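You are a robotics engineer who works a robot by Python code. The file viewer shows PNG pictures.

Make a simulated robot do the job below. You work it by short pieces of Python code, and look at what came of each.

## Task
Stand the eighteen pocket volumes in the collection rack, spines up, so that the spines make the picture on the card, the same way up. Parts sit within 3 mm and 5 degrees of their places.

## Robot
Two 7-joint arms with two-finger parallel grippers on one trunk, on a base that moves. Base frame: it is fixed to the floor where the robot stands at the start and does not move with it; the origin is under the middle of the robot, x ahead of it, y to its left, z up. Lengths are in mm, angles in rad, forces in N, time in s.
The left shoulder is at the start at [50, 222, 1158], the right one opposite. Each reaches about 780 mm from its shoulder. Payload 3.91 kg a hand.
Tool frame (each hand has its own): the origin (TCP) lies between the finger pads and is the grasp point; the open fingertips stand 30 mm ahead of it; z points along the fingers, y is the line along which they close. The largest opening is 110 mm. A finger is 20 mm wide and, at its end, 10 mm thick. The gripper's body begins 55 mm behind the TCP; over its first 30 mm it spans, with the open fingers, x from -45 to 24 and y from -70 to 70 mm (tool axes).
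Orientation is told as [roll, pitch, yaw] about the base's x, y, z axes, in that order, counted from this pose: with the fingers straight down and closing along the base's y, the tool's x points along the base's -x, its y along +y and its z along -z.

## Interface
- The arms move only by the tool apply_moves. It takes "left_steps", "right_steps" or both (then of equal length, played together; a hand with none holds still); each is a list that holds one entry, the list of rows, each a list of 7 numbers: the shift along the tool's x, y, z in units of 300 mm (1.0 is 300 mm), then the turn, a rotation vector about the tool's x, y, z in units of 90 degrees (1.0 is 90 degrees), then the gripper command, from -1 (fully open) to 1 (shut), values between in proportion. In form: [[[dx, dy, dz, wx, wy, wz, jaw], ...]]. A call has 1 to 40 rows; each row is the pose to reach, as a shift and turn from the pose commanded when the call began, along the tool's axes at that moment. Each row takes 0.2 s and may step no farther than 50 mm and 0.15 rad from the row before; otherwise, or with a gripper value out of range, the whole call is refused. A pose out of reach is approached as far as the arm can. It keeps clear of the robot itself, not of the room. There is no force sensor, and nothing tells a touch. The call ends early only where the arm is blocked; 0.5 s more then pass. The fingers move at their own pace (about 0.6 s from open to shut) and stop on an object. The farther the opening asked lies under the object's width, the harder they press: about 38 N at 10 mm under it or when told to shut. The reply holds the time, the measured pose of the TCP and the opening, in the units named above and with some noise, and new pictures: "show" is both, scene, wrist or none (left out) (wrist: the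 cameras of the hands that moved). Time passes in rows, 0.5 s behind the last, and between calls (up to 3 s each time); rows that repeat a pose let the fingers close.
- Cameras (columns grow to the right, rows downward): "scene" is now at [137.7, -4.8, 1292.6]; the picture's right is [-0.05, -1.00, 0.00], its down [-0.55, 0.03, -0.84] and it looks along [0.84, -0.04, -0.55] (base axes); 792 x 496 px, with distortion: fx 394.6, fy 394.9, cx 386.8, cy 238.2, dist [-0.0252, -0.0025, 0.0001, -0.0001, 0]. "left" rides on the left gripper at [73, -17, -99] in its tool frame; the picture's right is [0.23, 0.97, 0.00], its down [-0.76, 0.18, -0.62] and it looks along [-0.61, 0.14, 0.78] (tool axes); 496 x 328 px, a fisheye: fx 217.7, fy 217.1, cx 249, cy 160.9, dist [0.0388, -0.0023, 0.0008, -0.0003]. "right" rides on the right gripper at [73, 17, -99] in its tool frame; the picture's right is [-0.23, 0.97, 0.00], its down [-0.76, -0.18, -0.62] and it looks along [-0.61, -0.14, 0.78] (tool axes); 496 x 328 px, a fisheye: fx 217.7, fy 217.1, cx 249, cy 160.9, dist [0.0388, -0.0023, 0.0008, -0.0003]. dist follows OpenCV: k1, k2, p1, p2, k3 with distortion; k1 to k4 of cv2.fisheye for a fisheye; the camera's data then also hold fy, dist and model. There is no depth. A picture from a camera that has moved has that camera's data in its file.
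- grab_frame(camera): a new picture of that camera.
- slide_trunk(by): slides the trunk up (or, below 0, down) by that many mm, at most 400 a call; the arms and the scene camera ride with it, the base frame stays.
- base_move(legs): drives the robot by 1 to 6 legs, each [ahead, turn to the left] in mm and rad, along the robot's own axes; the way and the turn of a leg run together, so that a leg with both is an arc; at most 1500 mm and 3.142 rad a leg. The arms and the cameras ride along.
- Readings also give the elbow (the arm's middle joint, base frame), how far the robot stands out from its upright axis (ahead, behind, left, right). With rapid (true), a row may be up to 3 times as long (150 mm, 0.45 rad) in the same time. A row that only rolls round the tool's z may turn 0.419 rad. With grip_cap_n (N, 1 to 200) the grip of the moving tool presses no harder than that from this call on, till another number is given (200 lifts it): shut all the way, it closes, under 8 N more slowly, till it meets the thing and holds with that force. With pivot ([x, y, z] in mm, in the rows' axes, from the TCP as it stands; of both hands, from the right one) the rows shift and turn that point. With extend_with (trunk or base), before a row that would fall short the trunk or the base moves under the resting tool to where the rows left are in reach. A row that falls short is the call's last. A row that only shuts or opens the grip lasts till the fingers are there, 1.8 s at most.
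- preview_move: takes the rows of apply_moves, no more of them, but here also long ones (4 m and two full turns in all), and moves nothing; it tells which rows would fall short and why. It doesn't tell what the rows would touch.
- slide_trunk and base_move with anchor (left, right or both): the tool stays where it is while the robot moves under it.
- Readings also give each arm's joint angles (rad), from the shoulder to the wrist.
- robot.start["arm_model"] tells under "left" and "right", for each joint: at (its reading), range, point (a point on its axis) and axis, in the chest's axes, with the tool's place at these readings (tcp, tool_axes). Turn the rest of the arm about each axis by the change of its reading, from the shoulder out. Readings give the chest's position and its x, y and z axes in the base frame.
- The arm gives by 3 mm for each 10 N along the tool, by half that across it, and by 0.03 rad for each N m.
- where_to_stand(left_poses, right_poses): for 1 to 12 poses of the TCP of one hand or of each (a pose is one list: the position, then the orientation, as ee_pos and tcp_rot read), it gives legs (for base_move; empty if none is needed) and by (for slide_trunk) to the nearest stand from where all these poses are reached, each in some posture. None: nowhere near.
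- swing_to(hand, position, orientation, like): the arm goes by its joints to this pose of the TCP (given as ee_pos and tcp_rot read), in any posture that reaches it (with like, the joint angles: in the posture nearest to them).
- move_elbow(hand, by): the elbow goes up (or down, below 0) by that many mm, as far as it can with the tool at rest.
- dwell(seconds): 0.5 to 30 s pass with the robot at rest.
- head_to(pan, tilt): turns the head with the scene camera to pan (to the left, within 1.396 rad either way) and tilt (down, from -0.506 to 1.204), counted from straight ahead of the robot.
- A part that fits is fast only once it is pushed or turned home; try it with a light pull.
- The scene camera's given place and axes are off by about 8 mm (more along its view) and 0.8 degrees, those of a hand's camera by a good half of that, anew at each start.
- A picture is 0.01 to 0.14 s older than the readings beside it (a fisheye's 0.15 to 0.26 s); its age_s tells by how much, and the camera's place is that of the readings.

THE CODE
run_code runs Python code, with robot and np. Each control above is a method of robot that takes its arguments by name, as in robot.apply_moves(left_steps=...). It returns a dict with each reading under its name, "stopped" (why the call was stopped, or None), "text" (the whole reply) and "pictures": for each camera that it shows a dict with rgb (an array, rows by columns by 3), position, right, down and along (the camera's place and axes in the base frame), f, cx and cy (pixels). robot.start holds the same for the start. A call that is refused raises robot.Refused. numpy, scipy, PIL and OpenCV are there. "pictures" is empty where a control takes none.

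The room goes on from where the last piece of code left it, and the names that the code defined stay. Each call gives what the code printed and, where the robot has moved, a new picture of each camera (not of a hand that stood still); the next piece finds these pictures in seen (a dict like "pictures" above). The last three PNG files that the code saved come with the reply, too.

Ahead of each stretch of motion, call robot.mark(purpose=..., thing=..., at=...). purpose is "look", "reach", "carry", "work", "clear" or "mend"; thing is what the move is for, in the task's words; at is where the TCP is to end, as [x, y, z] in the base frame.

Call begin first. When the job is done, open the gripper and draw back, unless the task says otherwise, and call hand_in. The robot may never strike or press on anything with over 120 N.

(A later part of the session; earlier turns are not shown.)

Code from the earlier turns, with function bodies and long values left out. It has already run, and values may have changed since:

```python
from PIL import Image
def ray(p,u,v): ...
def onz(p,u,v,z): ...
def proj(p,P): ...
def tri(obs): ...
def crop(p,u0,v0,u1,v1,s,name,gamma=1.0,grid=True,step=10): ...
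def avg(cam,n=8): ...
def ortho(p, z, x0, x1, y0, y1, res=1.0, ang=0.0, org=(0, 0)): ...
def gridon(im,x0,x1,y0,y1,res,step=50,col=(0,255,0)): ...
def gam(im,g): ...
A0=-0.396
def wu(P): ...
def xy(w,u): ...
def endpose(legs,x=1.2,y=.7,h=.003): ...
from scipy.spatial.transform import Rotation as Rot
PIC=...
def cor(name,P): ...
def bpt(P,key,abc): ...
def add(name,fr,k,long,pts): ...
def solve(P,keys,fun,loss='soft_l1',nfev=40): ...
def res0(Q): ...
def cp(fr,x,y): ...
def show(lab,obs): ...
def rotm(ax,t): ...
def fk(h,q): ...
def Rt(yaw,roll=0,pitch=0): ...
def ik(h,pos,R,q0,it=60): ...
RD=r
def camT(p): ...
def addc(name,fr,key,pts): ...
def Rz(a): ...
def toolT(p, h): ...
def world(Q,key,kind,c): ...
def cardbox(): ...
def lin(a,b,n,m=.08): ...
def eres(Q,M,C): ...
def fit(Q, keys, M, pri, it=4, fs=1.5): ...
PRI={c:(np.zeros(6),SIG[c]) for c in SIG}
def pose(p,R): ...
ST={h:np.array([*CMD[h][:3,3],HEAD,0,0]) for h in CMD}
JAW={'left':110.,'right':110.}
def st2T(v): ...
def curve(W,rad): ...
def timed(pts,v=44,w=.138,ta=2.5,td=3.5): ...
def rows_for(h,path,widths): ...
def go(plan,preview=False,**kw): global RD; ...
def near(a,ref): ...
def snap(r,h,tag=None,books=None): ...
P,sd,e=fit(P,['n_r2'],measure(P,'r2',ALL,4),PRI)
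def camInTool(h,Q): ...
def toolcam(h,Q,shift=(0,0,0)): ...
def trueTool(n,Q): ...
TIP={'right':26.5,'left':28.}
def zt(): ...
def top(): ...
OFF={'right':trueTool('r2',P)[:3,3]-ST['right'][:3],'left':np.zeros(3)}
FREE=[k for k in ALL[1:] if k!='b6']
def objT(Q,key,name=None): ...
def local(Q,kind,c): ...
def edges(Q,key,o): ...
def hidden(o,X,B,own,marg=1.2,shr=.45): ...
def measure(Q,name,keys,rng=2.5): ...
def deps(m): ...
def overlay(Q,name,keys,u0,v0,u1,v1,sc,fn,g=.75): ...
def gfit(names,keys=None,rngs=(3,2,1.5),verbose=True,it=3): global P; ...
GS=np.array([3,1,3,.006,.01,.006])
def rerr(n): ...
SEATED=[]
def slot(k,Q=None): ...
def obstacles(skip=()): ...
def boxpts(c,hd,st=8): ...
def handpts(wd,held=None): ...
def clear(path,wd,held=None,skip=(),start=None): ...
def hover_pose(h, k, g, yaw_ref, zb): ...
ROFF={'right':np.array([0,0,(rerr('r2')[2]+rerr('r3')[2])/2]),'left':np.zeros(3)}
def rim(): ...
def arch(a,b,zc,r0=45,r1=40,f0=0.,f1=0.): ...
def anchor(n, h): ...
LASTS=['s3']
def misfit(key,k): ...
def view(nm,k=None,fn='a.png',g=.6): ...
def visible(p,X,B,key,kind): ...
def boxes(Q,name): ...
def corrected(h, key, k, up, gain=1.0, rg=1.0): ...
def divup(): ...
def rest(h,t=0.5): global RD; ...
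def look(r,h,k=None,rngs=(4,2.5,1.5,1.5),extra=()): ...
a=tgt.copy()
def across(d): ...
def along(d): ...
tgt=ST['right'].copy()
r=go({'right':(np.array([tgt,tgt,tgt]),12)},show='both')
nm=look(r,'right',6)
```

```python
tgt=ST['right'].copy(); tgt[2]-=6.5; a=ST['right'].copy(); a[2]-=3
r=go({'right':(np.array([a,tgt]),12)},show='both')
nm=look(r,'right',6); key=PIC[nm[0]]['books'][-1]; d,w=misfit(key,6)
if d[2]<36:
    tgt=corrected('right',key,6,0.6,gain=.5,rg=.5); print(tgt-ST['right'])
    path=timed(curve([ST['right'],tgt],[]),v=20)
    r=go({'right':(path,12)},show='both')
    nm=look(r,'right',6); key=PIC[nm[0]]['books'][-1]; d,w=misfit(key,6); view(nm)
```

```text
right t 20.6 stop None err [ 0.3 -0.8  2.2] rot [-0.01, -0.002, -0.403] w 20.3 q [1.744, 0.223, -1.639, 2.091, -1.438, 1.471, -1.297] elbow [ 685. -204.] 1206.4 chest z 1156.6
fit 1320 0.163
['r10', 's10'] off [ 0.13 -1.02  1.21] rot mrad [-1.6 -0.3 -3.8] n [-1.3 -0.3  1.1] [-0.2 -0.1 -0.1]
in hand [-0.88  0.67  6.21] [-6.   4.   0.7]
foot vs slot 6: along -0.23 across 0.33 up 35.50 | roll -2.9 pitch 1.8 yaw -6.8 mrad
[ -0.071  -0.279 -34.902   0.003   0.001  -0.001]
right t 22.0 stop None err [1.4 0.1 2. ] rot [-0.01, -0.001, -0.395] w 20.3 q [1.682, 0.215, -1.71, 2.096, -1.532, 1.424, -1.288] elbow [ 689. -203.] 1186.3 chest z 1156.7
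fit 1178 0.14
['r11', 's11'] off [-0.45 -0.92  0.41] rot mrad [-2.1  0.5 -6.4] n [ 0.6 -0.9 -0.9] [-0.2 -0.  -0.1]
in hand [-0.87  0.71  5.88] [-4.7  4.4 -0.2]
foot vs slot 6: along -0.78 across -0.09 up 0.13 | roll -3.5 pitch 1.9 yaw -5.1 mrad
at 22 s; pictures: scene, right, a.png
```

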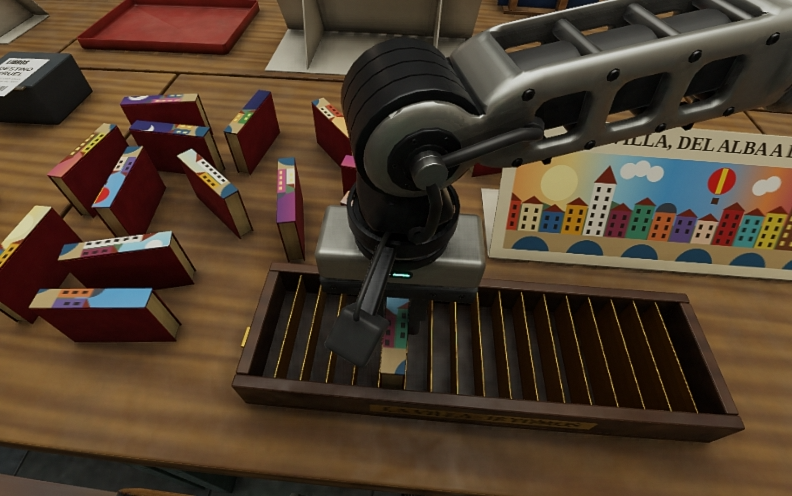

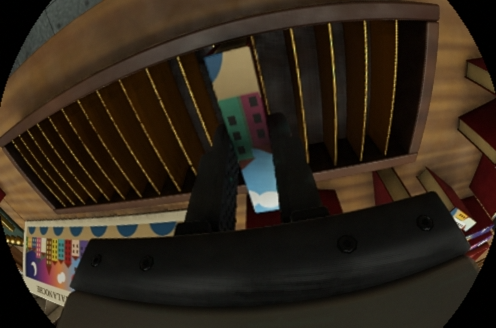

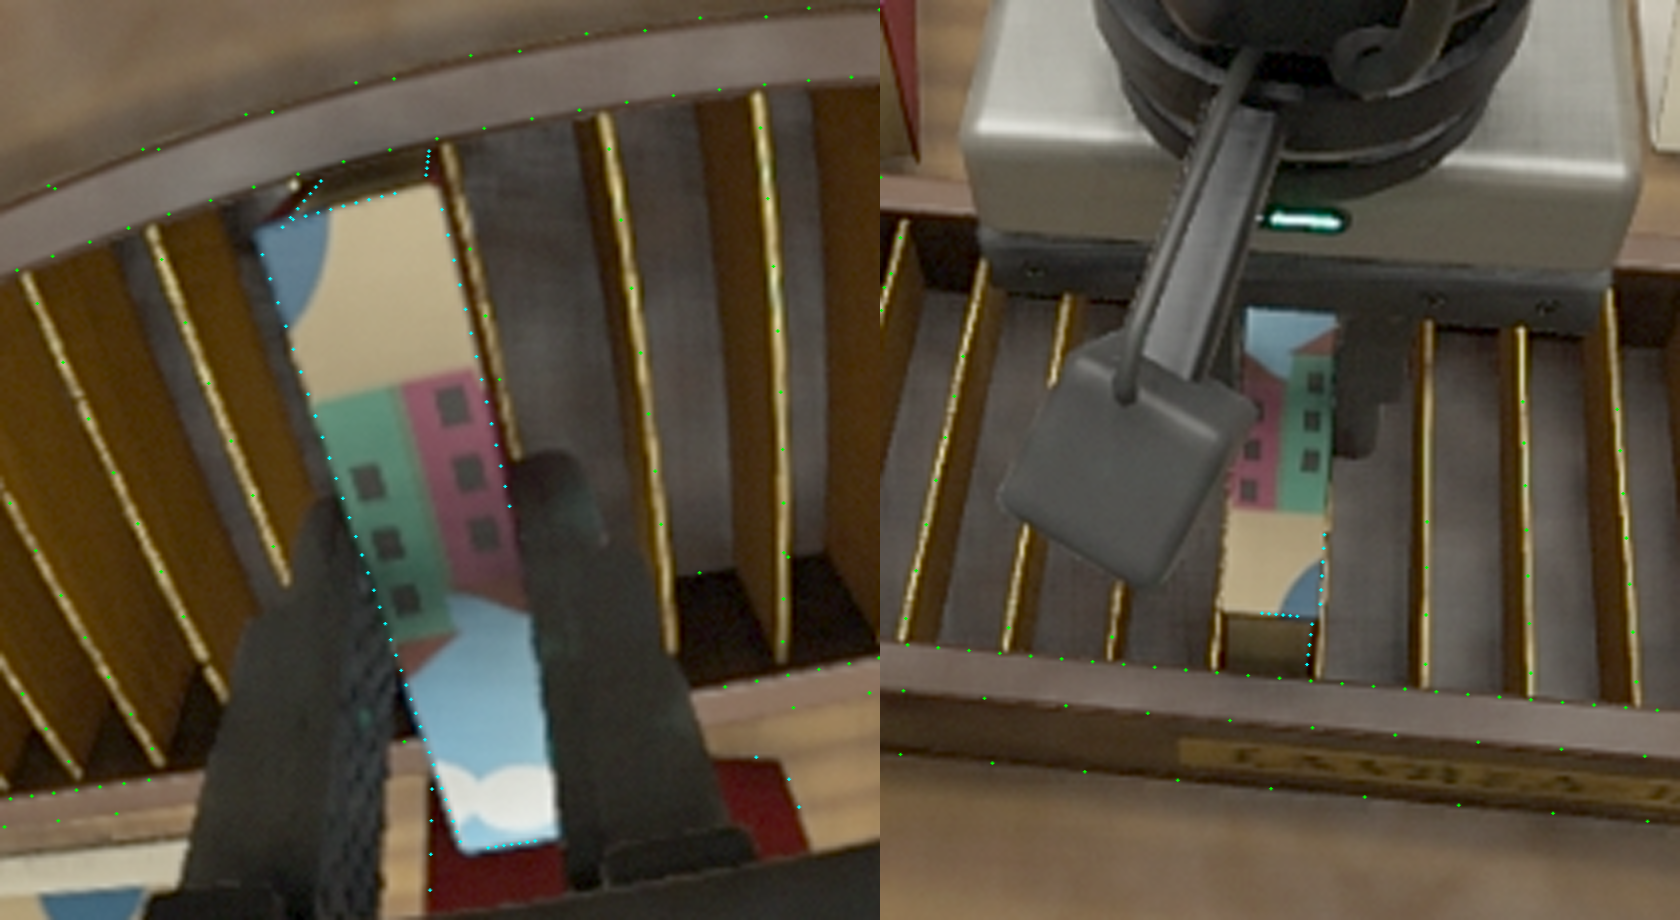

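```python
def release(h,k,key,rise=34,wd=32):
    R,t=objT(P,key); c=slot(k); yaw=P['rack'][2]
    P['k%d'%k]=np.array([c[0],c[1],yaw,c[2],0,0]); PRI['k%d'%k]=(P['k%d'%k].copy(),np.array([1.5,1.5,.01,3,.02,.02])); SEATED.append('k%d'%k)
    tgt=ST[h].copy(); tgt[2]+=rise; tgt[4:]=0
    robot.mark(purpose='clear',thing='pocket volume %d'%k,at=list(map(float,tgt[:3])))
    path=np.vstack([ST[h],ST[h],timed(curve([ST[h],tgt],[]),v=30,ta=1.5,td=1.5)])
    r=go({h:(path,wd)},show='both'); nm=look(r,h,extra=['k%d'%k]); misfit('k%d'%k,k); return nm
nm=release('right',6,key); view(nm)
C={n:cor(n,P) for n in PIC}
show('card top-left',[('S1',cp((285,110,6),98,186)),('L0',cp((0,60,7),166,664)),('S3',cp((0,0,2),1021,233)),('R1',cp((30,0,5),1418,880)),('L1',cp((0,0,4),315,208))])
show('card bot-left',[('S1',cp((285,110,6),165,717)),('S3',cp((0,0,2),976,516)),('R1',cp((30,0,5),1316,487))])
show('card top-right',[('S1',cp((285,110,6),1508,79)),('R0',cp((0,80,4),256,593)),('R1',cp((30,0,5),322,1052))])
for k in FREE: print(k,wu(P[k][:2]).round(),round(np.degrees(P[k][2]-P['rack'][2])))
print(wu(RD['chest position']),RD['chest position'])
```

```text
right t 23.6 stop None err [ 0.4 -0.2  0.6] rot [0.002, -0.001, -0.393] w 32.1 q [1.733, 0.229, -1.635, 2.101, -1.45, 1.466, -1.299] elbow [ 684. -207.] 1201.7 chest z 1156.6
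fit 1199 0.167
['r12', 's12'] off [-0.22 -0.14 -7.13] rot mrad [ 3.2 -0.5  0.5] n [ 1.4 -1.9 -6.3] [-0.3 -0.  -0.1]
foot vs slot 6: along -2.88 across -0.86 up -2.18 | roll -7.5 pitch 32.5 yaw -3.2 mrad
card top-left [ 764. -360. 1015.] [844. -37.] [array([-0.1,  0.3]), array([ 0.2, -0. ]), array([ 0.4, -0.2]), array([0.1, 0.1]), array([-0.5,  0. ])]
card bot-left [ 684. -326.  872.] [757. -37.] [array([0.3, 0.7]), array([ 1.1, -1.1]), array([ 0.8, -0.2])]
card top-right [ 569. -819. 1017.] [ 841. -536.] [array([ 0. , -0.1]), array([ 0. , -0.1]), array([0., 0.])]
b1 [934. 178.] -140
b2 [938. -74.] -72
b3 [676. 484.] -1
b4 [804. 317.] 51
b5 [685. 369.] -74
b7 [939.  42.] -28
b8 [622. 361.] -84
b9 [789. 423.] 187
b10 [ 615. -519.] 180
b11 [760.  91.] 71
b12 [ 950. -296.] 77
b13 [834. 495.] 173
b14 [834. 100.] 80
b15 [787. 214.] 194
b16 [956. 448.] 100
b17 [887. 402.] 86
b18 [939. 307.] -9
[348.742  67.006] [347.6, -72.7, 1156.6]
at 24 s; pictures: scene, right, a.png
```

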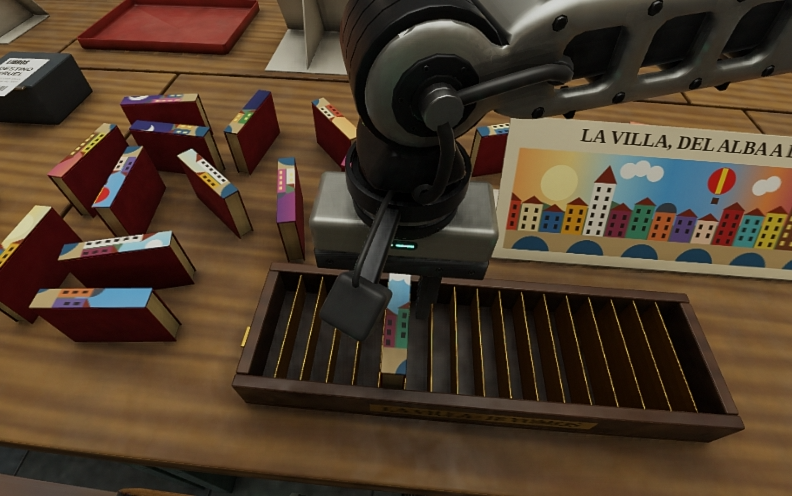

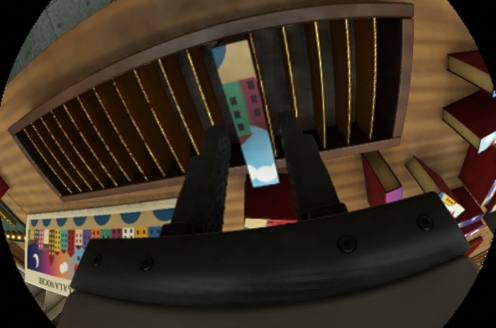

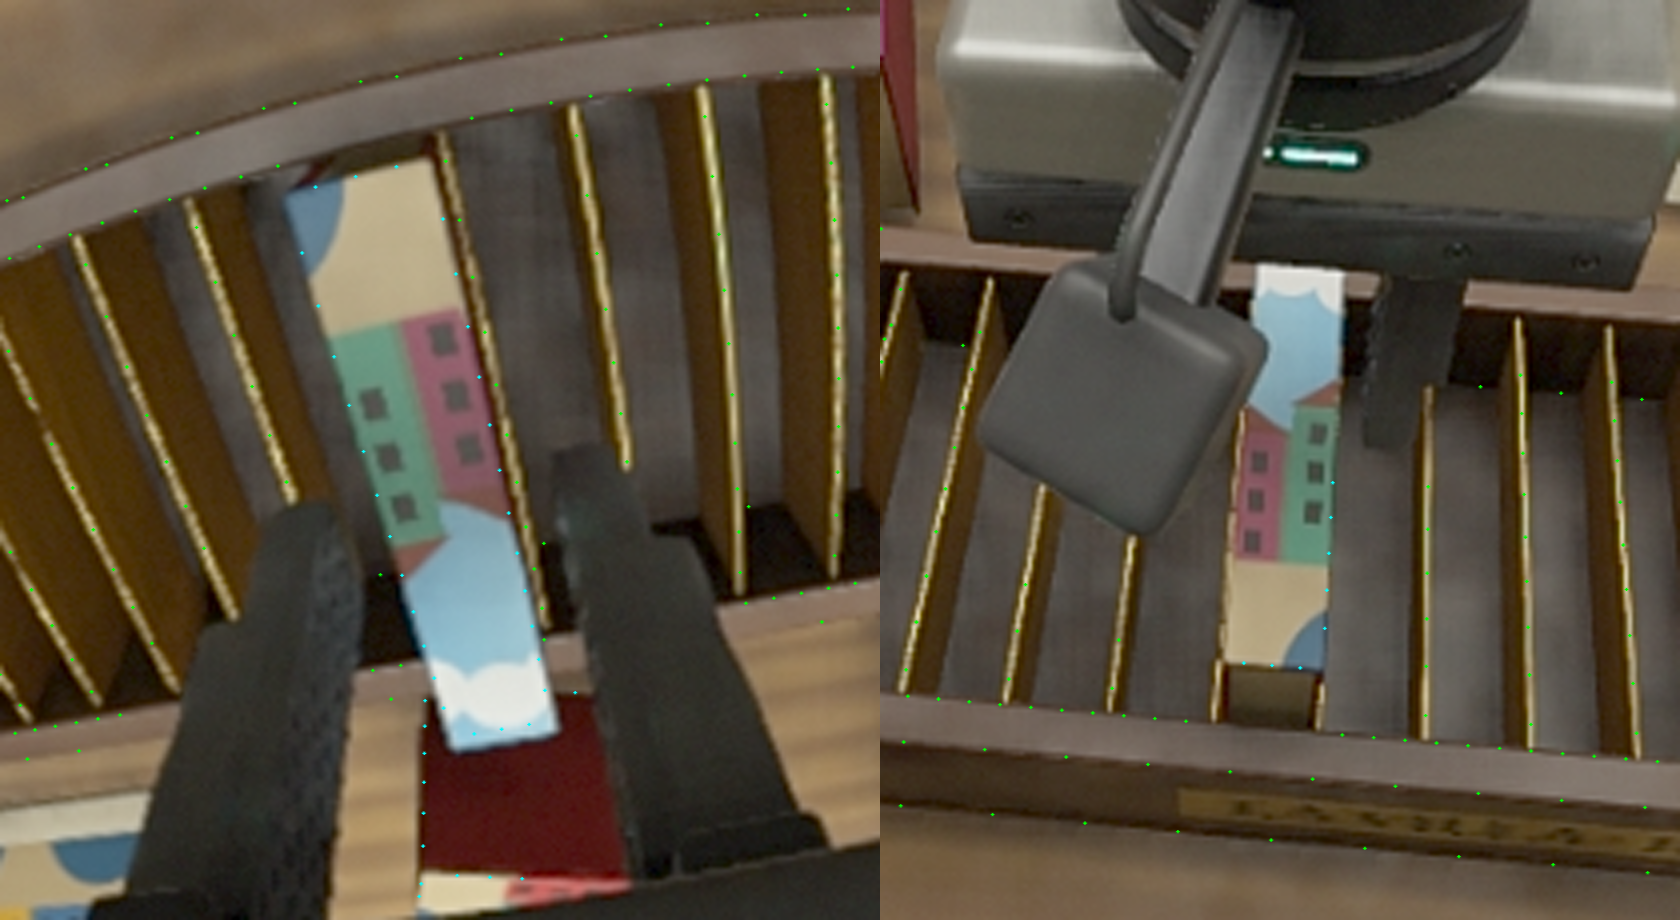

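```python
P['k6']=PRI['k6'][0].copy()
def cardbox():
    a=np.array([*xy(753,-287),865.]);b=np.array([*xy(843,-287),1015.5]); up=(b-a)/np.linalg.norm(b-a); u=np.array([*xy(0,1),0]); 
    return ((a+b)/2,np.stack([np.cross(u,up),u,up],1),np.array([3,251,88.5]))
OFF['right']=np.array([0.,-.5,-1.2]); ROFF['right']=np.zeros(3); GY={'right':.7,'left':0.}
def grasp_pose(h,k,yaw_deg,depth,dx=0.):
    b=P['b%d'%k]; ref=P['rack'][2]+np.radians(yaw_deg); yaw=b[2]+np.pi*np.round((ref-b[2])/np.pi)
    p=np.array([b[0],b[1],top()+TIP[h]-depth])-Rt(yaw)@[dx,GY[h],0]-OFF[h]
    return np.array([*p,yaw,0,0])
def pick_path(h,k,yaw_deg,depth,zc,r0=30,r1=30,dx=0.):
    tgt=grasp_pose(h,k,yaw_deg,depth,dx); path=timed(arch(ST[h],tgt,zc,r0,r1)); n=len(path)
    wd=list(np.interp(np.arange(n),[2,5],[JAW[h],42]))+[42,12]; return np.vstack([path,tgt,tgt]),np.array(wd)
pr,wr=pick_path('right',2,-72,20,1066,r0=(70,60),r1=(45,60))
tl=grasp_pose('left',4,51,-45); pl=timed(curve([ST['left'],tl],[])); wl=np.interp(np.arange(len(pl)),[0,5],[100,42])
print(len(pr),len(pl)); clear(pr,wr,skip=['b2'],start=ST['right']); clear(pl,wl)
print(go({'right':(pr,wr),'left':(pl,wl)},preview=True)['text'])
```

```text
18 10
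clear 17k6 33 63 86 92 100 70 39 22car 20car 26 42 43 20car 17car 17car 17car 17car
clear 244 226 198 169 140 111 83 62 50 46
every row is in reach
at 24 s; pictures: scene
```

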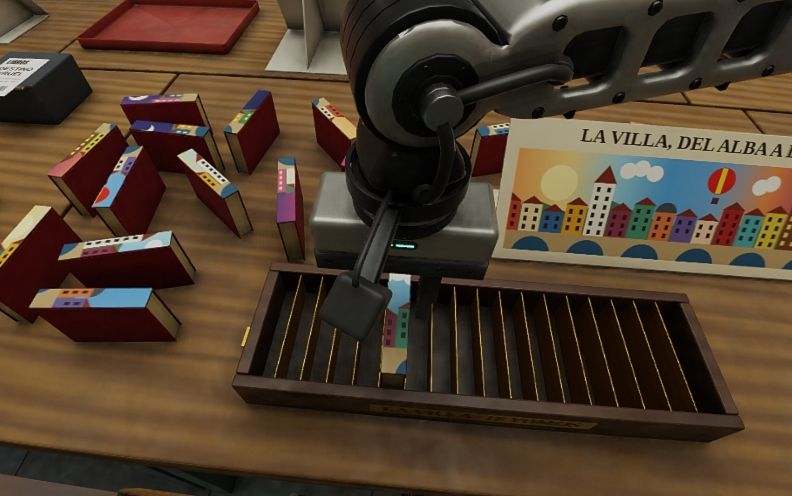

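```python
def after_grasp(r,h,k,depth):
    FREE.remove('b%d'%k); P['g%d'%k]=np.array([0,GY[h],TIP[h]-depth,0,0,0.])
    return look(r,h,k)
robot.mark(purpose='reach',thing='pocket volume 2',at=list(map(float,pr[-1][:3])))
r=go({'right':(pr,wr),'left':(pl,wl)},show='both')
nl=look(dict(r,pictures={'left':r['pictures']['left']}),'left')
nm=after_grasp(r,'right',2,20); view(nm); overlay(P,nl[0],['rack']+FREE+SEATED,0,0,496,260,3,'b.png',.6);
```

```text
right t 27.6 stop None err [ 2.8 -2.5 -0.2] rot [0.002, 0.0, -1.656] w 20.3 q [1.59, 0.239, -1.724, 0.833, -1.457, 1.473, -1.312] elbow [ 689. -212.] 1161.2 chest z 1158.5
left t 27.6 stop None err [ 1.  -0.6 -0.3] rot [0.0, 0.0, 0.496] w 42.3 q [1.897, 0.925, -1.862, 1.749, -1.384, 1.51, -1.442] elbow [590. 512.] 1216.0 chest z 1158.5
fit 307 0.171
['l13'] off [ 0.13  0.04 -2.08] rot mrad [ 0.3 -1.5  2.3] n [ 0.4 -0.1 -1. ] [ 0.4 -0.1 -1. ]
fit 1169 0.153
['r14', 's14'] off [ 1.83 -0.66 -1.94] rot mrad [ 2.5 -2.6 -1.3] n [-0.6  0.7 -1.5] [-0.2 -0.  -0. ]
in hand [0.06 0.87 5.6 ] [12.  -8.3  7.4]
at 28 s; pictures: scene, right, left, a.png, b.png
```

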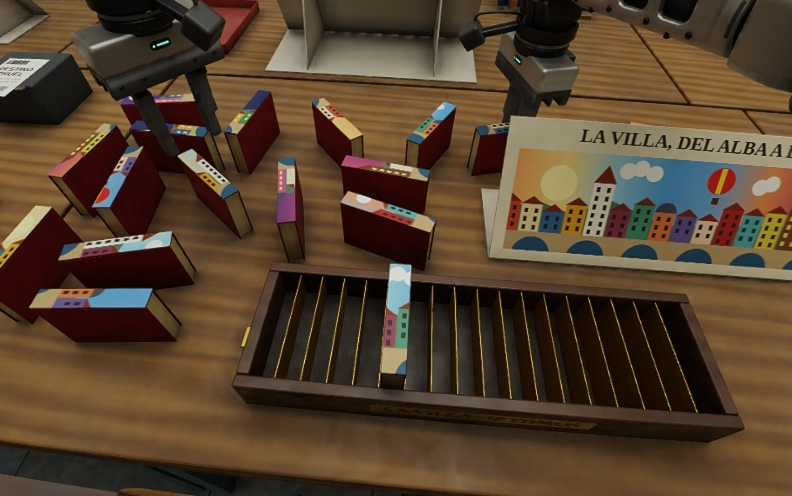

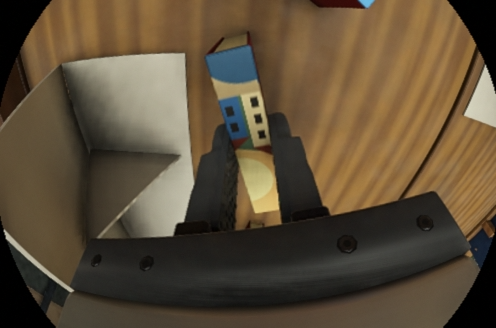

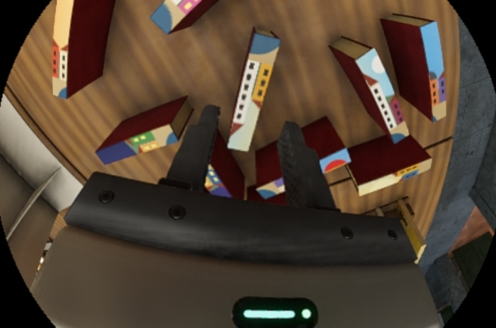

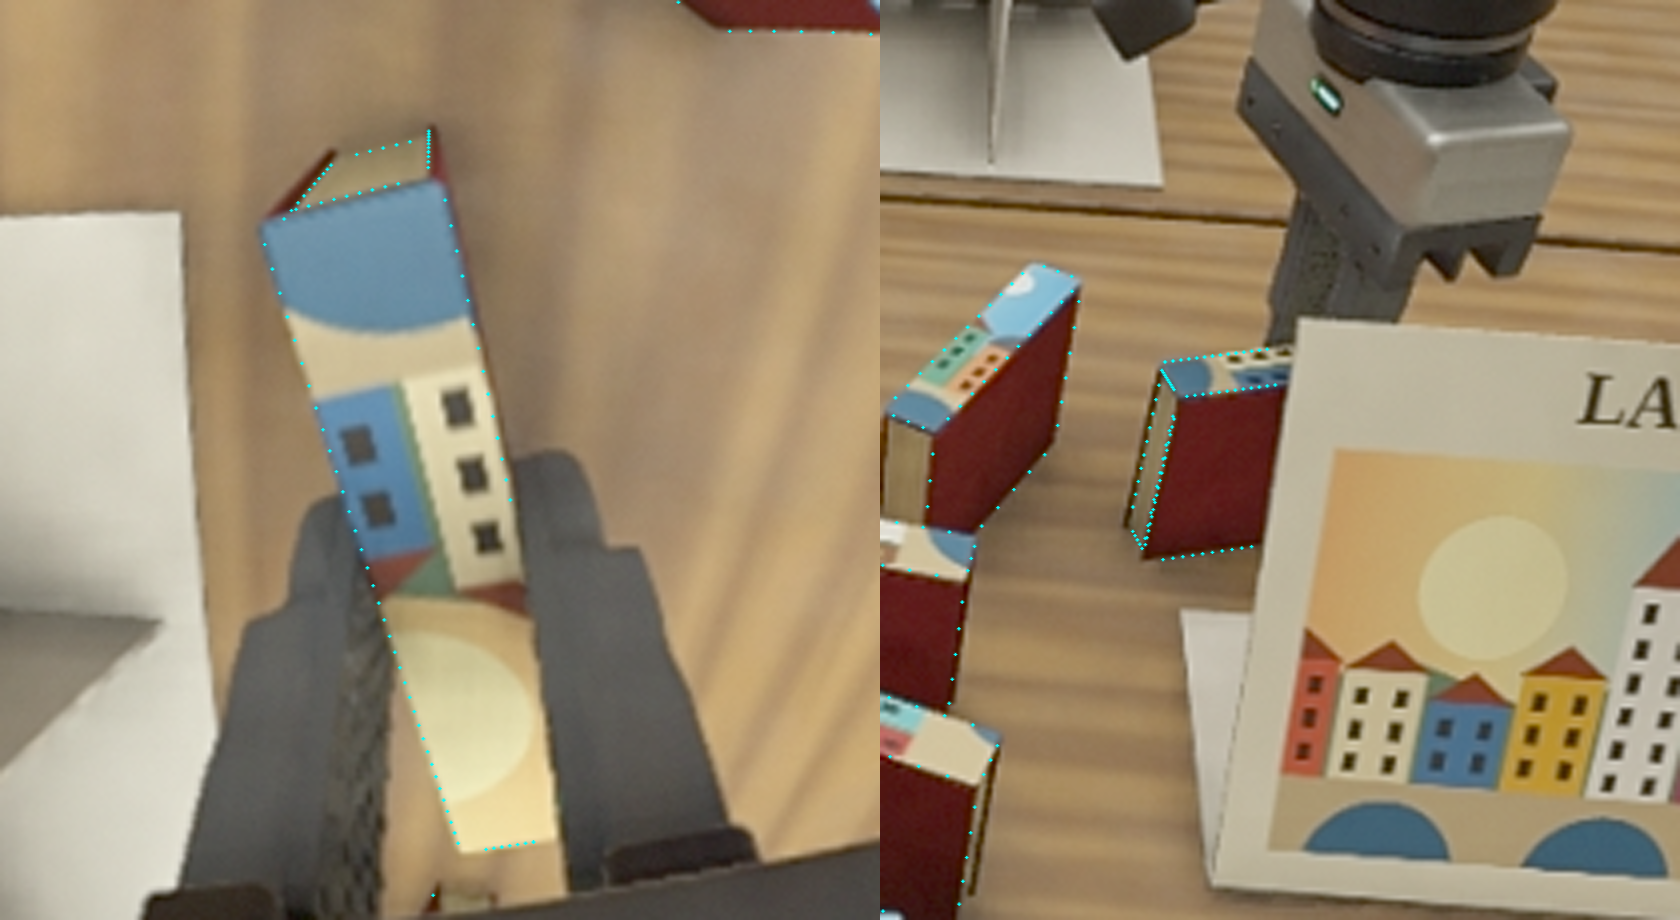

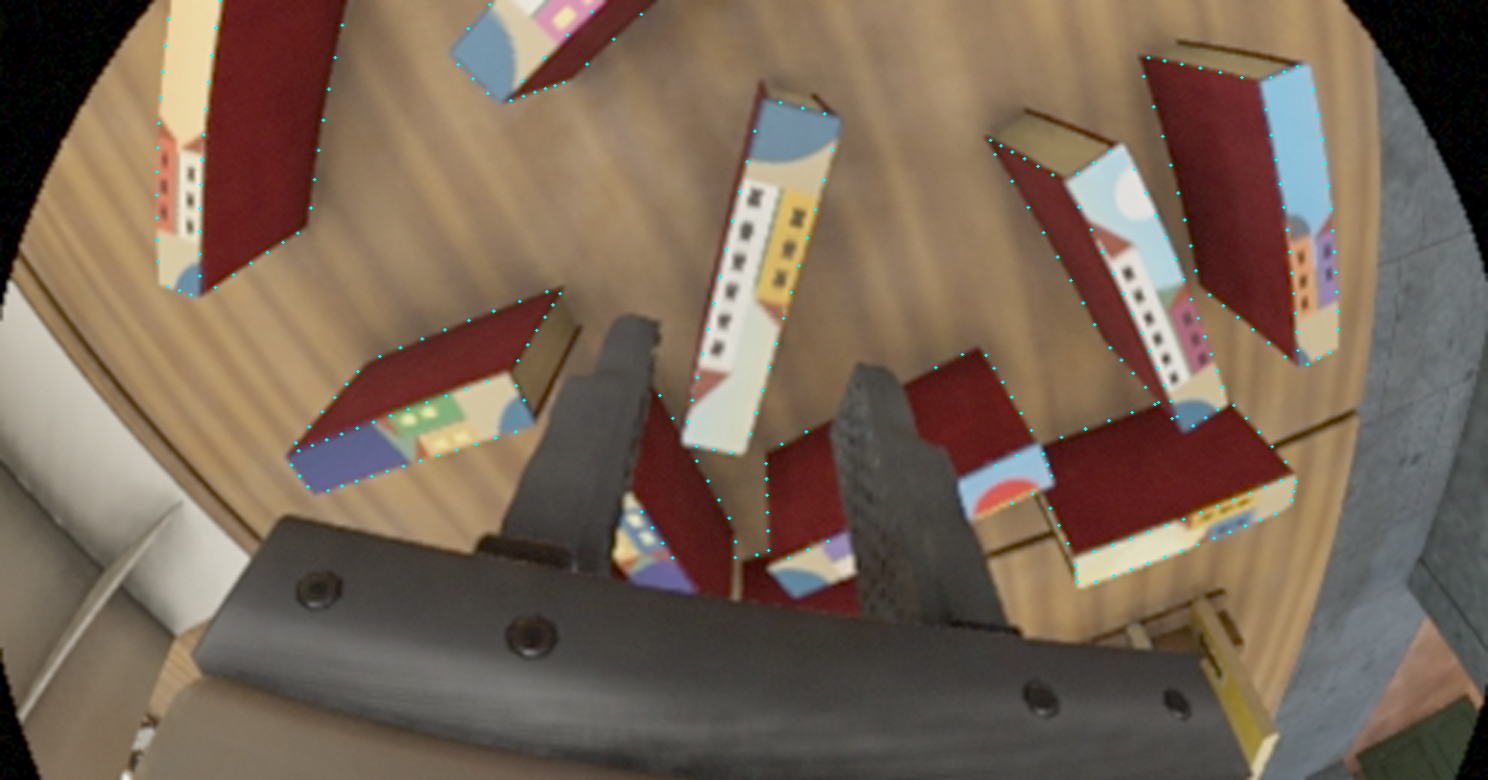

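```python
PIC['s14']['hands']['left']=(trueTool('l13',P),42.3)
CAL=['S0','S1','S2','R0','L0','S3','R1','L1','r2','s2','r3','s3','r6','s6','r8','s8','r9','s9','r11','s11','l13','r14','s14']
sd=gfit(CAL,rngs=(2,1.5),verbose=False,it=2)
for k in('scene','left','right','zt','dim','rdim','rin','rack','pg','bias','g2_r14'): print(k,P[k],sd[k])
misfit('k6',6)
for n in CAL:
    if n[0] in 'rl': print(n,trueTool(n,P)[:3,3]-PIC[n]['st'][:3],rerr(n)*1e3)
def carry_path(h,k,yaw_deg,zc,zb,via=(),r0=(30,50),r1=(45,25)):
    g=P['g%d'%k].copy(); g[1]=GY[h]; g[3:]=0
    tgt=hover_pose(h,k,g,P['rack'][2]+np.radians(yaw_deg),zb); a=ST[h]
    z=max(zc,tgt[2]+25); u=a.copy();u[2]=z; v=tgt.copy();v[2]=z; W=[a,u]; rad=[r0]
    for (w_,u_,f_) in via: W.append(np.array([*xy(w_,u_),z,a[3]+f_*(tgt[3]-a[3]),0,0])); rad.append(70)
    path=timed(curve(W+[v,tgt],rad+[r1]),td=4.5); return np.vstack([path,tgt])
P['g2']=P['g2_r14'].copy()
path=carry_path('right',2,0,ST['right'][2]+100,rim()+2,via=[(890,45,.25)]); print(len(path)); clear(path,20,P['g2'],start=ST['right']); print(go({'right':(path,12)},preview=True)['text'])
```

```text
fit 14736 0.153
scene [-1.506 11.688 -9.4    0.016  0.016 -0.009] [0.563 0.74  0.89  0.001 0.001 0.001]
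left [-0.467  4.294 -1.407 -0.007 -0.002 -0.001] [0.759 0.925 0.945 0.001 0.001 0.001]
right [-1.487 -0.429  9.367 -0.001 -0.    -0.001] [0.346 0.66  0.776 0.001 0.001 0.001]
zt [863.021] [0.933]
dim [109.817  20.565  74.493] [0.13  0.031 0.095]
rdim [133.623 444.161  49.518] [0.157 0.51  0.086]
rin [113.921 421.477   2.984   8.572  23.356] [0.133 0.482 0.067 0.13  0.027]
rack [ 575.87  -250.782   -0.397] [0.418 0.42  0.001]
pg [1.427 1.707 2.151] [0.037 0.069 0.4  ]
bias [-0.022 -0.125] [0.007 0.008]
g2_r14 [-0.049  0.62   5.944  0.009 -0.007  0.008] [0.471 0.324 0.908 0.002 0.002 0.001]
foot vs slot 6: along -1.83 across -0.09 up 0.79 | roll -2.7 pitch 10.4 yaw -1.1 mrad
r2 [1.164 0.061 0.029] [ 1.611 -2.813 -0.696]
r3 [ 0.949  0.887 -0.49 ] [ 1.918 -0.237 -1.609]
r6 [-0.073 -0.548 -1.576] [ 2.048 -0.964 -0.889]
r8 [ 0.168 -1.225 -0.676] [-2.381 -0.308 -2.198]
r9 [-0.244 -0.638 -0.881] [-2.018  0.685 -2.828]
r11 [-0.491 -0.47   1.079] [-3.021  0.283 -5.679]
l13 [ 0.174  0.165 -1.777] [ 0.182 -0.837  2.066]
r14 [ 1.947 -0.46  -1.222] [ 2.338 -2.378 -1.025]
17
clear 17car 19car 44 38 27 27 27 27 27 27 27 36 44 22rac 8rac 3rac 3rac
every row is in reach
at 28 s; pictures: scene
```

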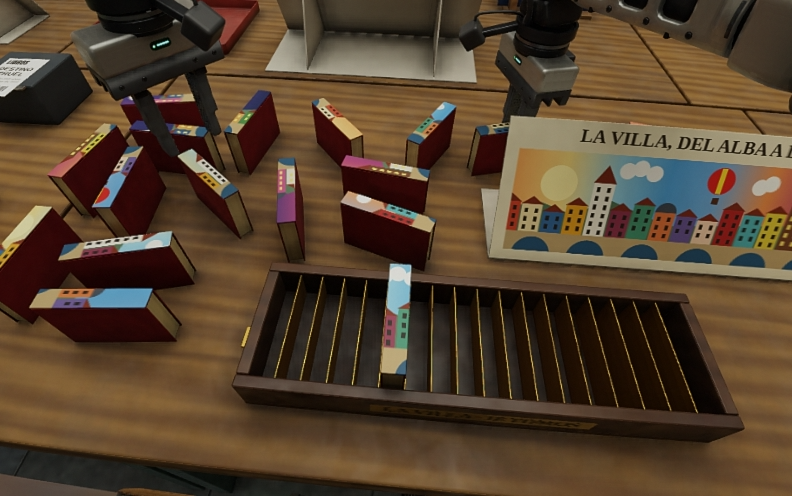

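```python
OFF['right']=np.array([-.3,0.,-1.0])
PRI['k6']=(PRI['k6'][0],np.array([1.5,1.5,.01,.3,.02,.002]))
path=carry_path('right',2,0,ST['right'][2]+100,rim()+2,via=[(890,45,.25)])
def hover(h,k,path):
    robot.mark(purpose='carry',thing='pocket volume %d'%k,at=list(map(float,path[-1][:3]-[0,0,43])))
    r=go({h:(path,12)},show='both'); P['g%d'%k][3:]=0
    nm=look(r,h,k); key=PIC[nm[0]]['books'][-1]; d,w=misfit(key,k); return nm,key,d,w
nm,key,d,w=hover('right',2,path); view(nm)
```

```text
right t 31.5 stop None err [ 0.3 -0.8 -0.3] rot [0.004, 0.001, -0.397] w 20.2 q [1.756, -0.077, -1.613, 1.792, -1.403, 1.473, -1.299] elbow [ 683. -120.] 1210.2 chest z 1156.4
fit 1253 0.15
['r15', 's15'] off [-1.42 -0.47 -1.46] rot mrad [ 4.5 -1.  -0.6] n [-0.9 -1.5 -0.7] [-0.1  0.1 -0.1]
in hand [-0.7   0.41  5.7 ] [11.7  3.3 10.5]
foot vs slot 2: along -0.51 across -1.66 up 42.74 | roll -7.2 pitch 4.1 yaw -11.1 mrad
at 31 s; pictures: scene, right, a.png
```

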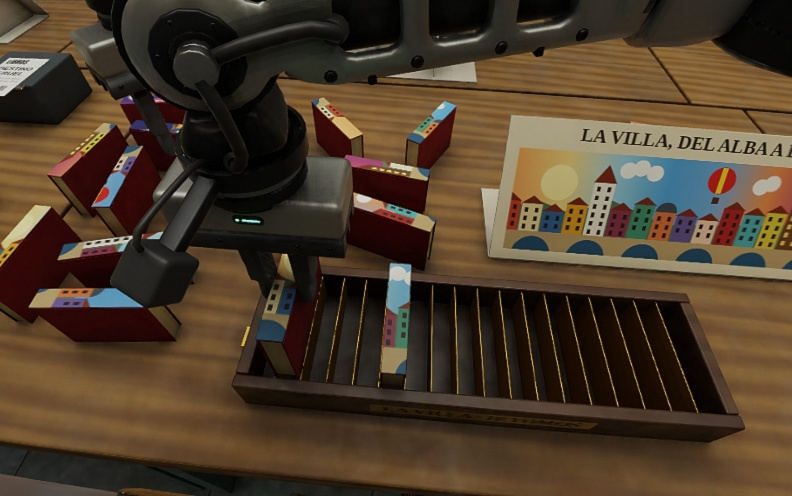

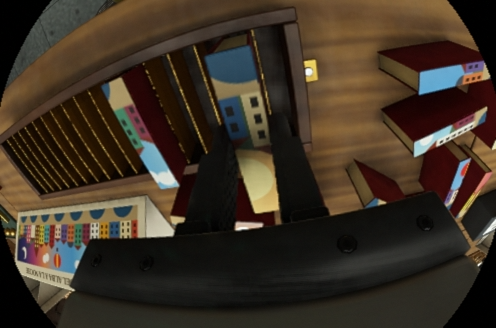

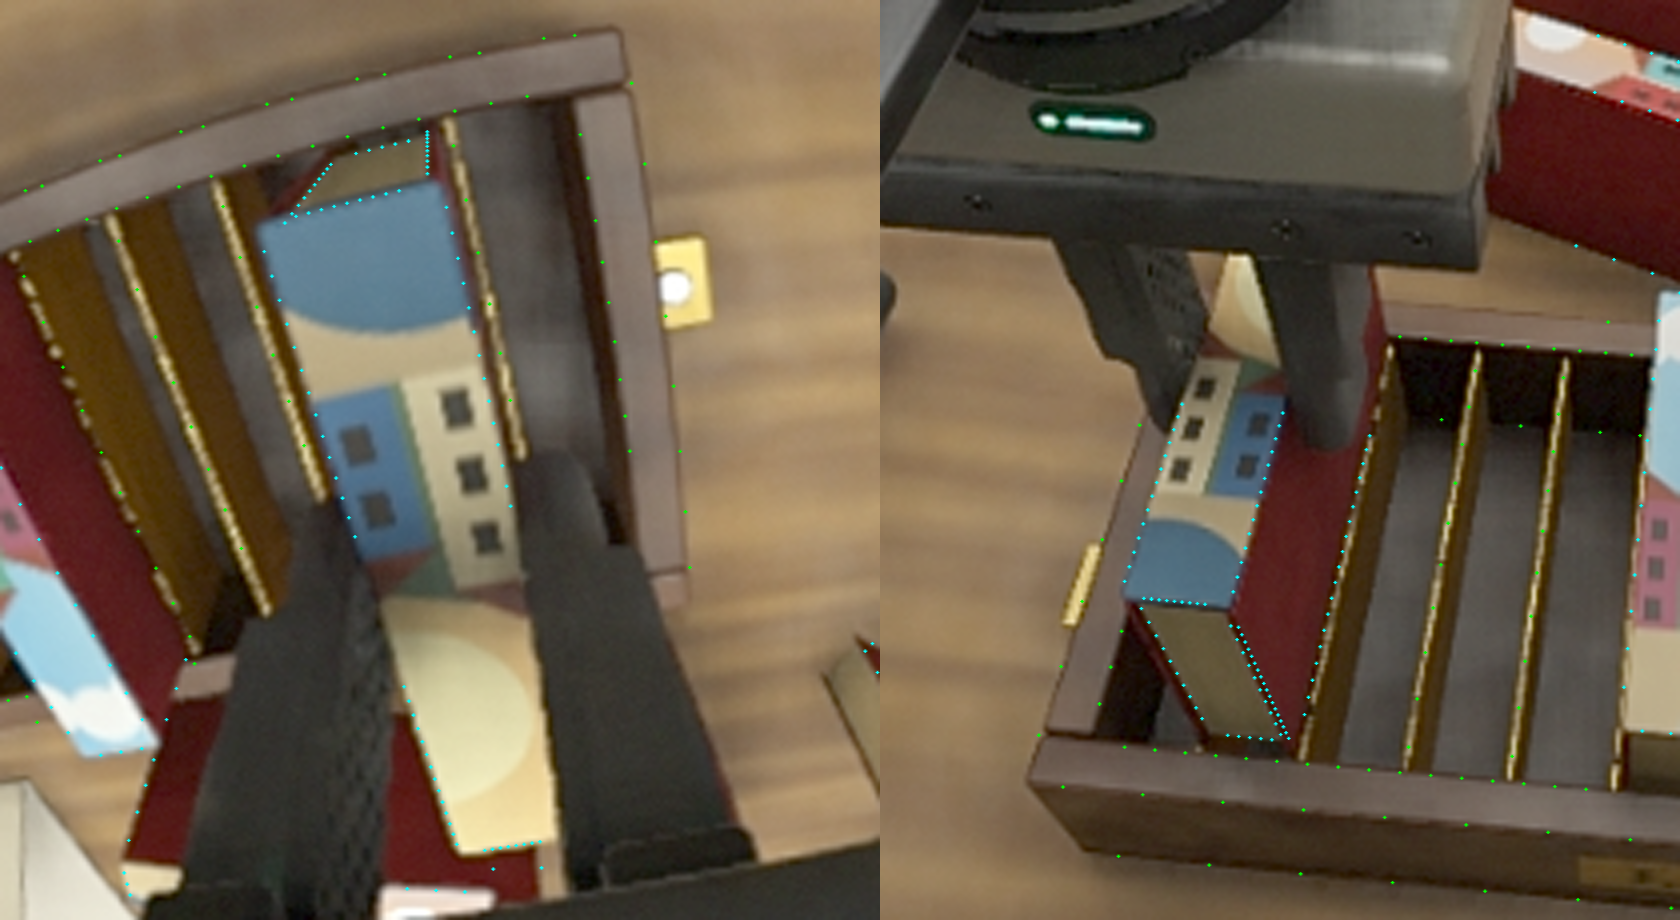

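```python
def corrected(h,key,k,up,gain=1.0,rg=(0,0,1.)):
    R,t=objT(P,key); Rr,tr=objT(P,'rack')
    if R[:,0]@Rr[:,0]<0: R=R@Rz(np.pi)
    w=Rr@((Rr.T@Rot.from_matrix(Rr@R.T).as_rotvec())*rg); Rc=Rot.from_rotvec(w).as_matrix(); T=st2T(ST[h])
    d=slot(k)+[0,0,up]-t; d[:2]*=gain
    p=t+Rc@(T[:3,3]-t)+d
    return np.array([*p,ST[h][3]+w[2],ST[h][4]+w[0],ST[h][5]+w[1]])
HIST=[]
def align(h,k,key,up=None,gain=1.0):
    d0,w0=misfit(key,k); s0=ST[h].copy()
    tgt=corrected(h,key,k,up or divup()+1.4,gain)
    r=go({h:(np.array([tgt,tgt,tgt]),12)},show='both')
    nm=look(r,h,k,rngs=(3,1.5,1.5)); key=PIC[nm[0]]['books'][-1]; d,w=misfit(key,k); HIST.append((h,k,d0,w0,gain,d,w)); return nm,key,d,w
nm,key,d,w=align('right',2,key,gain=.9); view(nm)
```

```text
foot vs slot 2: along -0.51 across -1.66 up 42.74 | roll -7.2 pitch 4.1 yaw -11.1 mrad
right t 32.2 stop None err [-0.3 -1.7 -0. ] rot [0.003, 0.001, -0.389] w 20.2 q [1.751, -0.08, -1.618, 1.785, -1.41, 1.47, -1.311] elbow [ 684. -117.] 1209.9 chest z 1156.4
fit 1244 0.165
['r16', 's16'] off [-1.15 -1.01 -0.15] rot mrad [ 3.7 -1.  -3. ] n [-0.9 -1.2 -0. ] [-0.1  0.  -0. ]
in hand [-0.72  0.38  5.83] [16.9  3.  11.7]
foot vs slot 2: along 0.45 across -1.02 up 40.54 | roll -13.1 pitch 3.5 yaw -3.6 mrad
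at 32 s; pictures: scene, a.png
```

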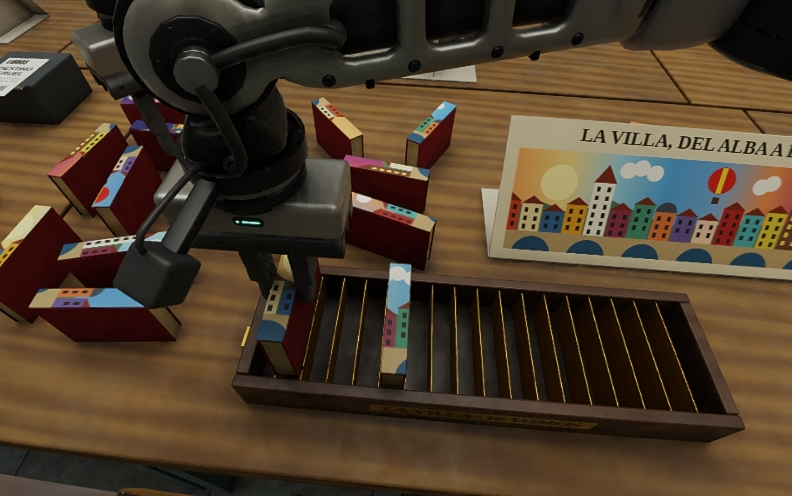

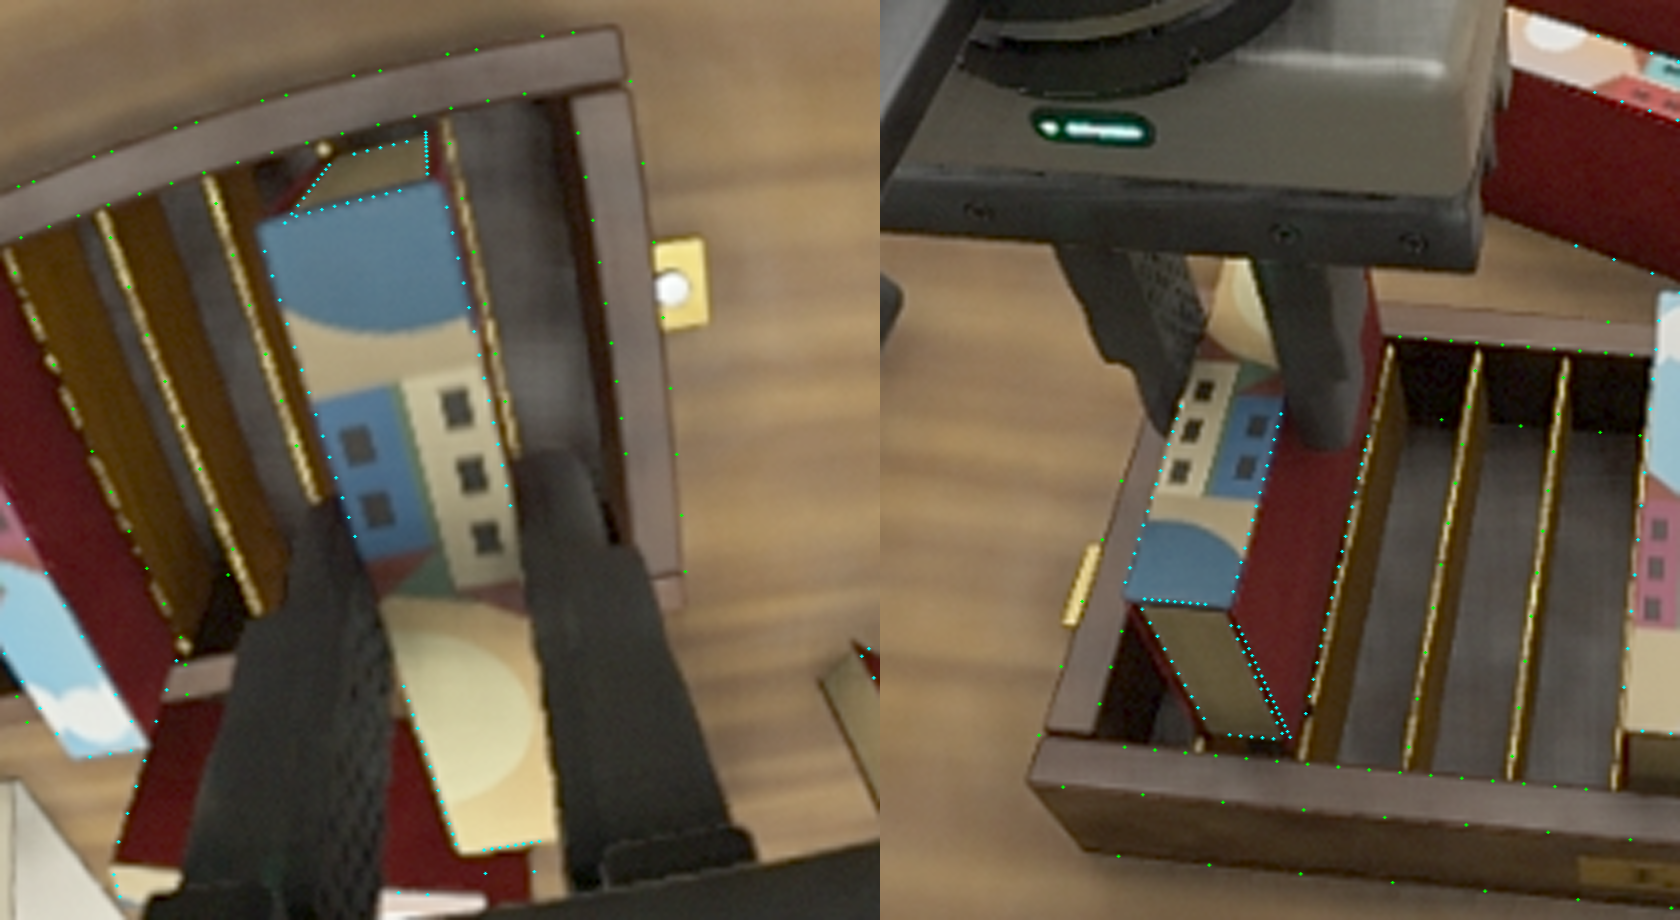

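```python
_edges1=edges
def edges(Q,key,o):
    E=_edges1(Q,key,o)
    if '@' in key:
        R,t=objT(Q,key)
        if np.linalg.norm(wu(t)[0]-628)<20 and abs(wu(t)[1]+9)<225: E=[e for e in E if not(e[0]=='book' and e[1][:,2].max()<.01)]
    return E
CARRY={}
def look(r,h,k=None,rngs=(4,2.5,1.5,1.5),extra=(),fresh=False):
    nm=snap(r,h,books=FREE+SEATED); anchor(nm[0],h); keys=['n_'+n for n in nm]+list(extra)
    na=P['n_'+nm[0]]; P['n_'+nm[0]]=na*(.5 if np.abs(na[:3]).max()<3 else 0)
    if len(nm)>1: P['n_'+nm[1]]=P['n_'+LASTS[0]].copy(); LASTS[0]=nm[1]
    if k is not None:
        gk='g%d_%s'%(k,nm[0]); P[gk]=P['g%d'%k].copy(); PRI[gk]=(P[gk].copy(),GS*[1,1,1,2,1,2]); keys.append(gk)
        for n in nm: PIC[n]['books']=FREE+SEATED+[gk+'@'+nm[0]]
    gfit(nm,keys,rngs,verbose=False,it=2)
    if k is not None:
        print('in hand (alone)',P[gk][:3].round(2),(P[gk][3:]*1e3).round(1))
        if fresh or k not in CARRY: CARRY[k]=[]; P['g%d'%k]=P[gk].copy(); PRI['g%d'%k]=PRI[gk]
        for n in nm: PIC[n]['books'][-1]='g%d@%s'%(k,nm[0])
        CARRY[k]+=nm
        if len(CARRY[k])>2:
            gfit(CARRY[k],['n_'+n for n in CARRY[k]]+['g%d'%k],(1.5,),verbose=False,it=2); g=P['g%d'%k]; print('in hand (all)  ',g[:3].round(2),(g[3:]*1e3).round(1))
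    T=trueTool(nm[0],P); print(nm,'off',(Rz(A0).T@(T[:3,3]-ST[h][:3])).round(2),'rot mrad',(Rz(A0).T@rerr(nm[0])*1e3).round(1))
    return nm
P['g2']=P['g2_r15'].copy(); PRI['g2']=(np.array([0,.7,6.5,0,0,0]),GS*[1,1,1,2,1,2])
for a,b_ in(('r14','s14'),('r15','s15'),('r16','s16')):
    gk='g2_'+a; PRI[gk]=PRI['g2']; P[gk]=P['g2_r15'].copy()
    gfit([a,b_],['n_'+a,'n_'+b_,gk],(2,1.5),verbose=False); print(P[gk][:3],P[gk][3:]*1e3)
    if a!='r14': misfit(gk+'@'+a,2)
    gfit([a],[gk],(2,1.5),verbose=False); print(' hand only',P[gk][:3],P[gk][3:]*1e3)
    for n in(a,b_): PIC[n]['books'][-1]='g2@'+a
CARRY[2]=['r14','s14','r15','s15','r16','s16']
gfit(CARRY[2],['n_'+n for n in CARRY[2]]+['g2'],(2,1.5),verbose=False); print(P['g2'][:3],P['g2'][3:]*1e3); misfit('g2@r15',2); d,w=misfit('g2@r16',2)
def foot(nm,k,fn='b.png'):
    ims=[]
    for n in nm:
        p=cor(n,P); R,t=objT(P,PIC[n]['books'][-1]); s_=np.sign((p['position']-t)@R[:,0]); u,v=proj(p,t+R[:,0]*s_*55+[0,0,10]).astype(int); u=int(np.clip(u,35,p['rgb'].shape[1]-35)); v=int(np.clip(v,30,p['rgb'].shape[0]-30))
        ims.append(overlay(P,n,['rack',PIC[n]['books'][-1]],u-35,v-30,u+35,v+30,11,None,.5))
    Image.fromarray(np.hstack(ims)).save(fn)
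foot(nm,2)
```

```text
fit 1158 0.143
[-0.815  0.569  5.996] [13.692  3.017  9.601]
fit 94 0.137
 hand only [-0.823  0.588  5.995] [15.354  2.03   9.51 ]
fit 1236 0.155
[-0.68   0.408  5.662] [ 7.707  3.283 10.028]
foot vs slot 2: along -0.52 across -1.35 up 42.78 | roll -3.2 pitch 4.3 yaw -10.6 mrad
fit 584 0.158
 hand only [-0.699  0.463  5.522] [11.494  4.145 10.026]
fit 1236 0.157
[-0.666  0.379  5.742] [ 7.043  2.89  10.003]
foot vs slot 2: along 0.43 across -0.27 up 40.65 | roll -3.2 pitch 3.6 yaw -1.9 mrad
fit 576 0.159
 hand only [-0.695  0.459  5.489] [10.821  4.661  9.989]
fit 3627 0.152
[-0.711  0.444  5.755] [9.251 3.485 9.813]
foot vs slot 2: along -0.51 across -1.43 up 42.69 | roll -4.7 pitch 4.5 yaw -10.4 mrad
foot vs slot 2: along 0.42 across -0.38 up 40.62 | roll -5.4 pitch 4.1 yaw -1.7 mrad
at 32 s; pictures: b.png
```

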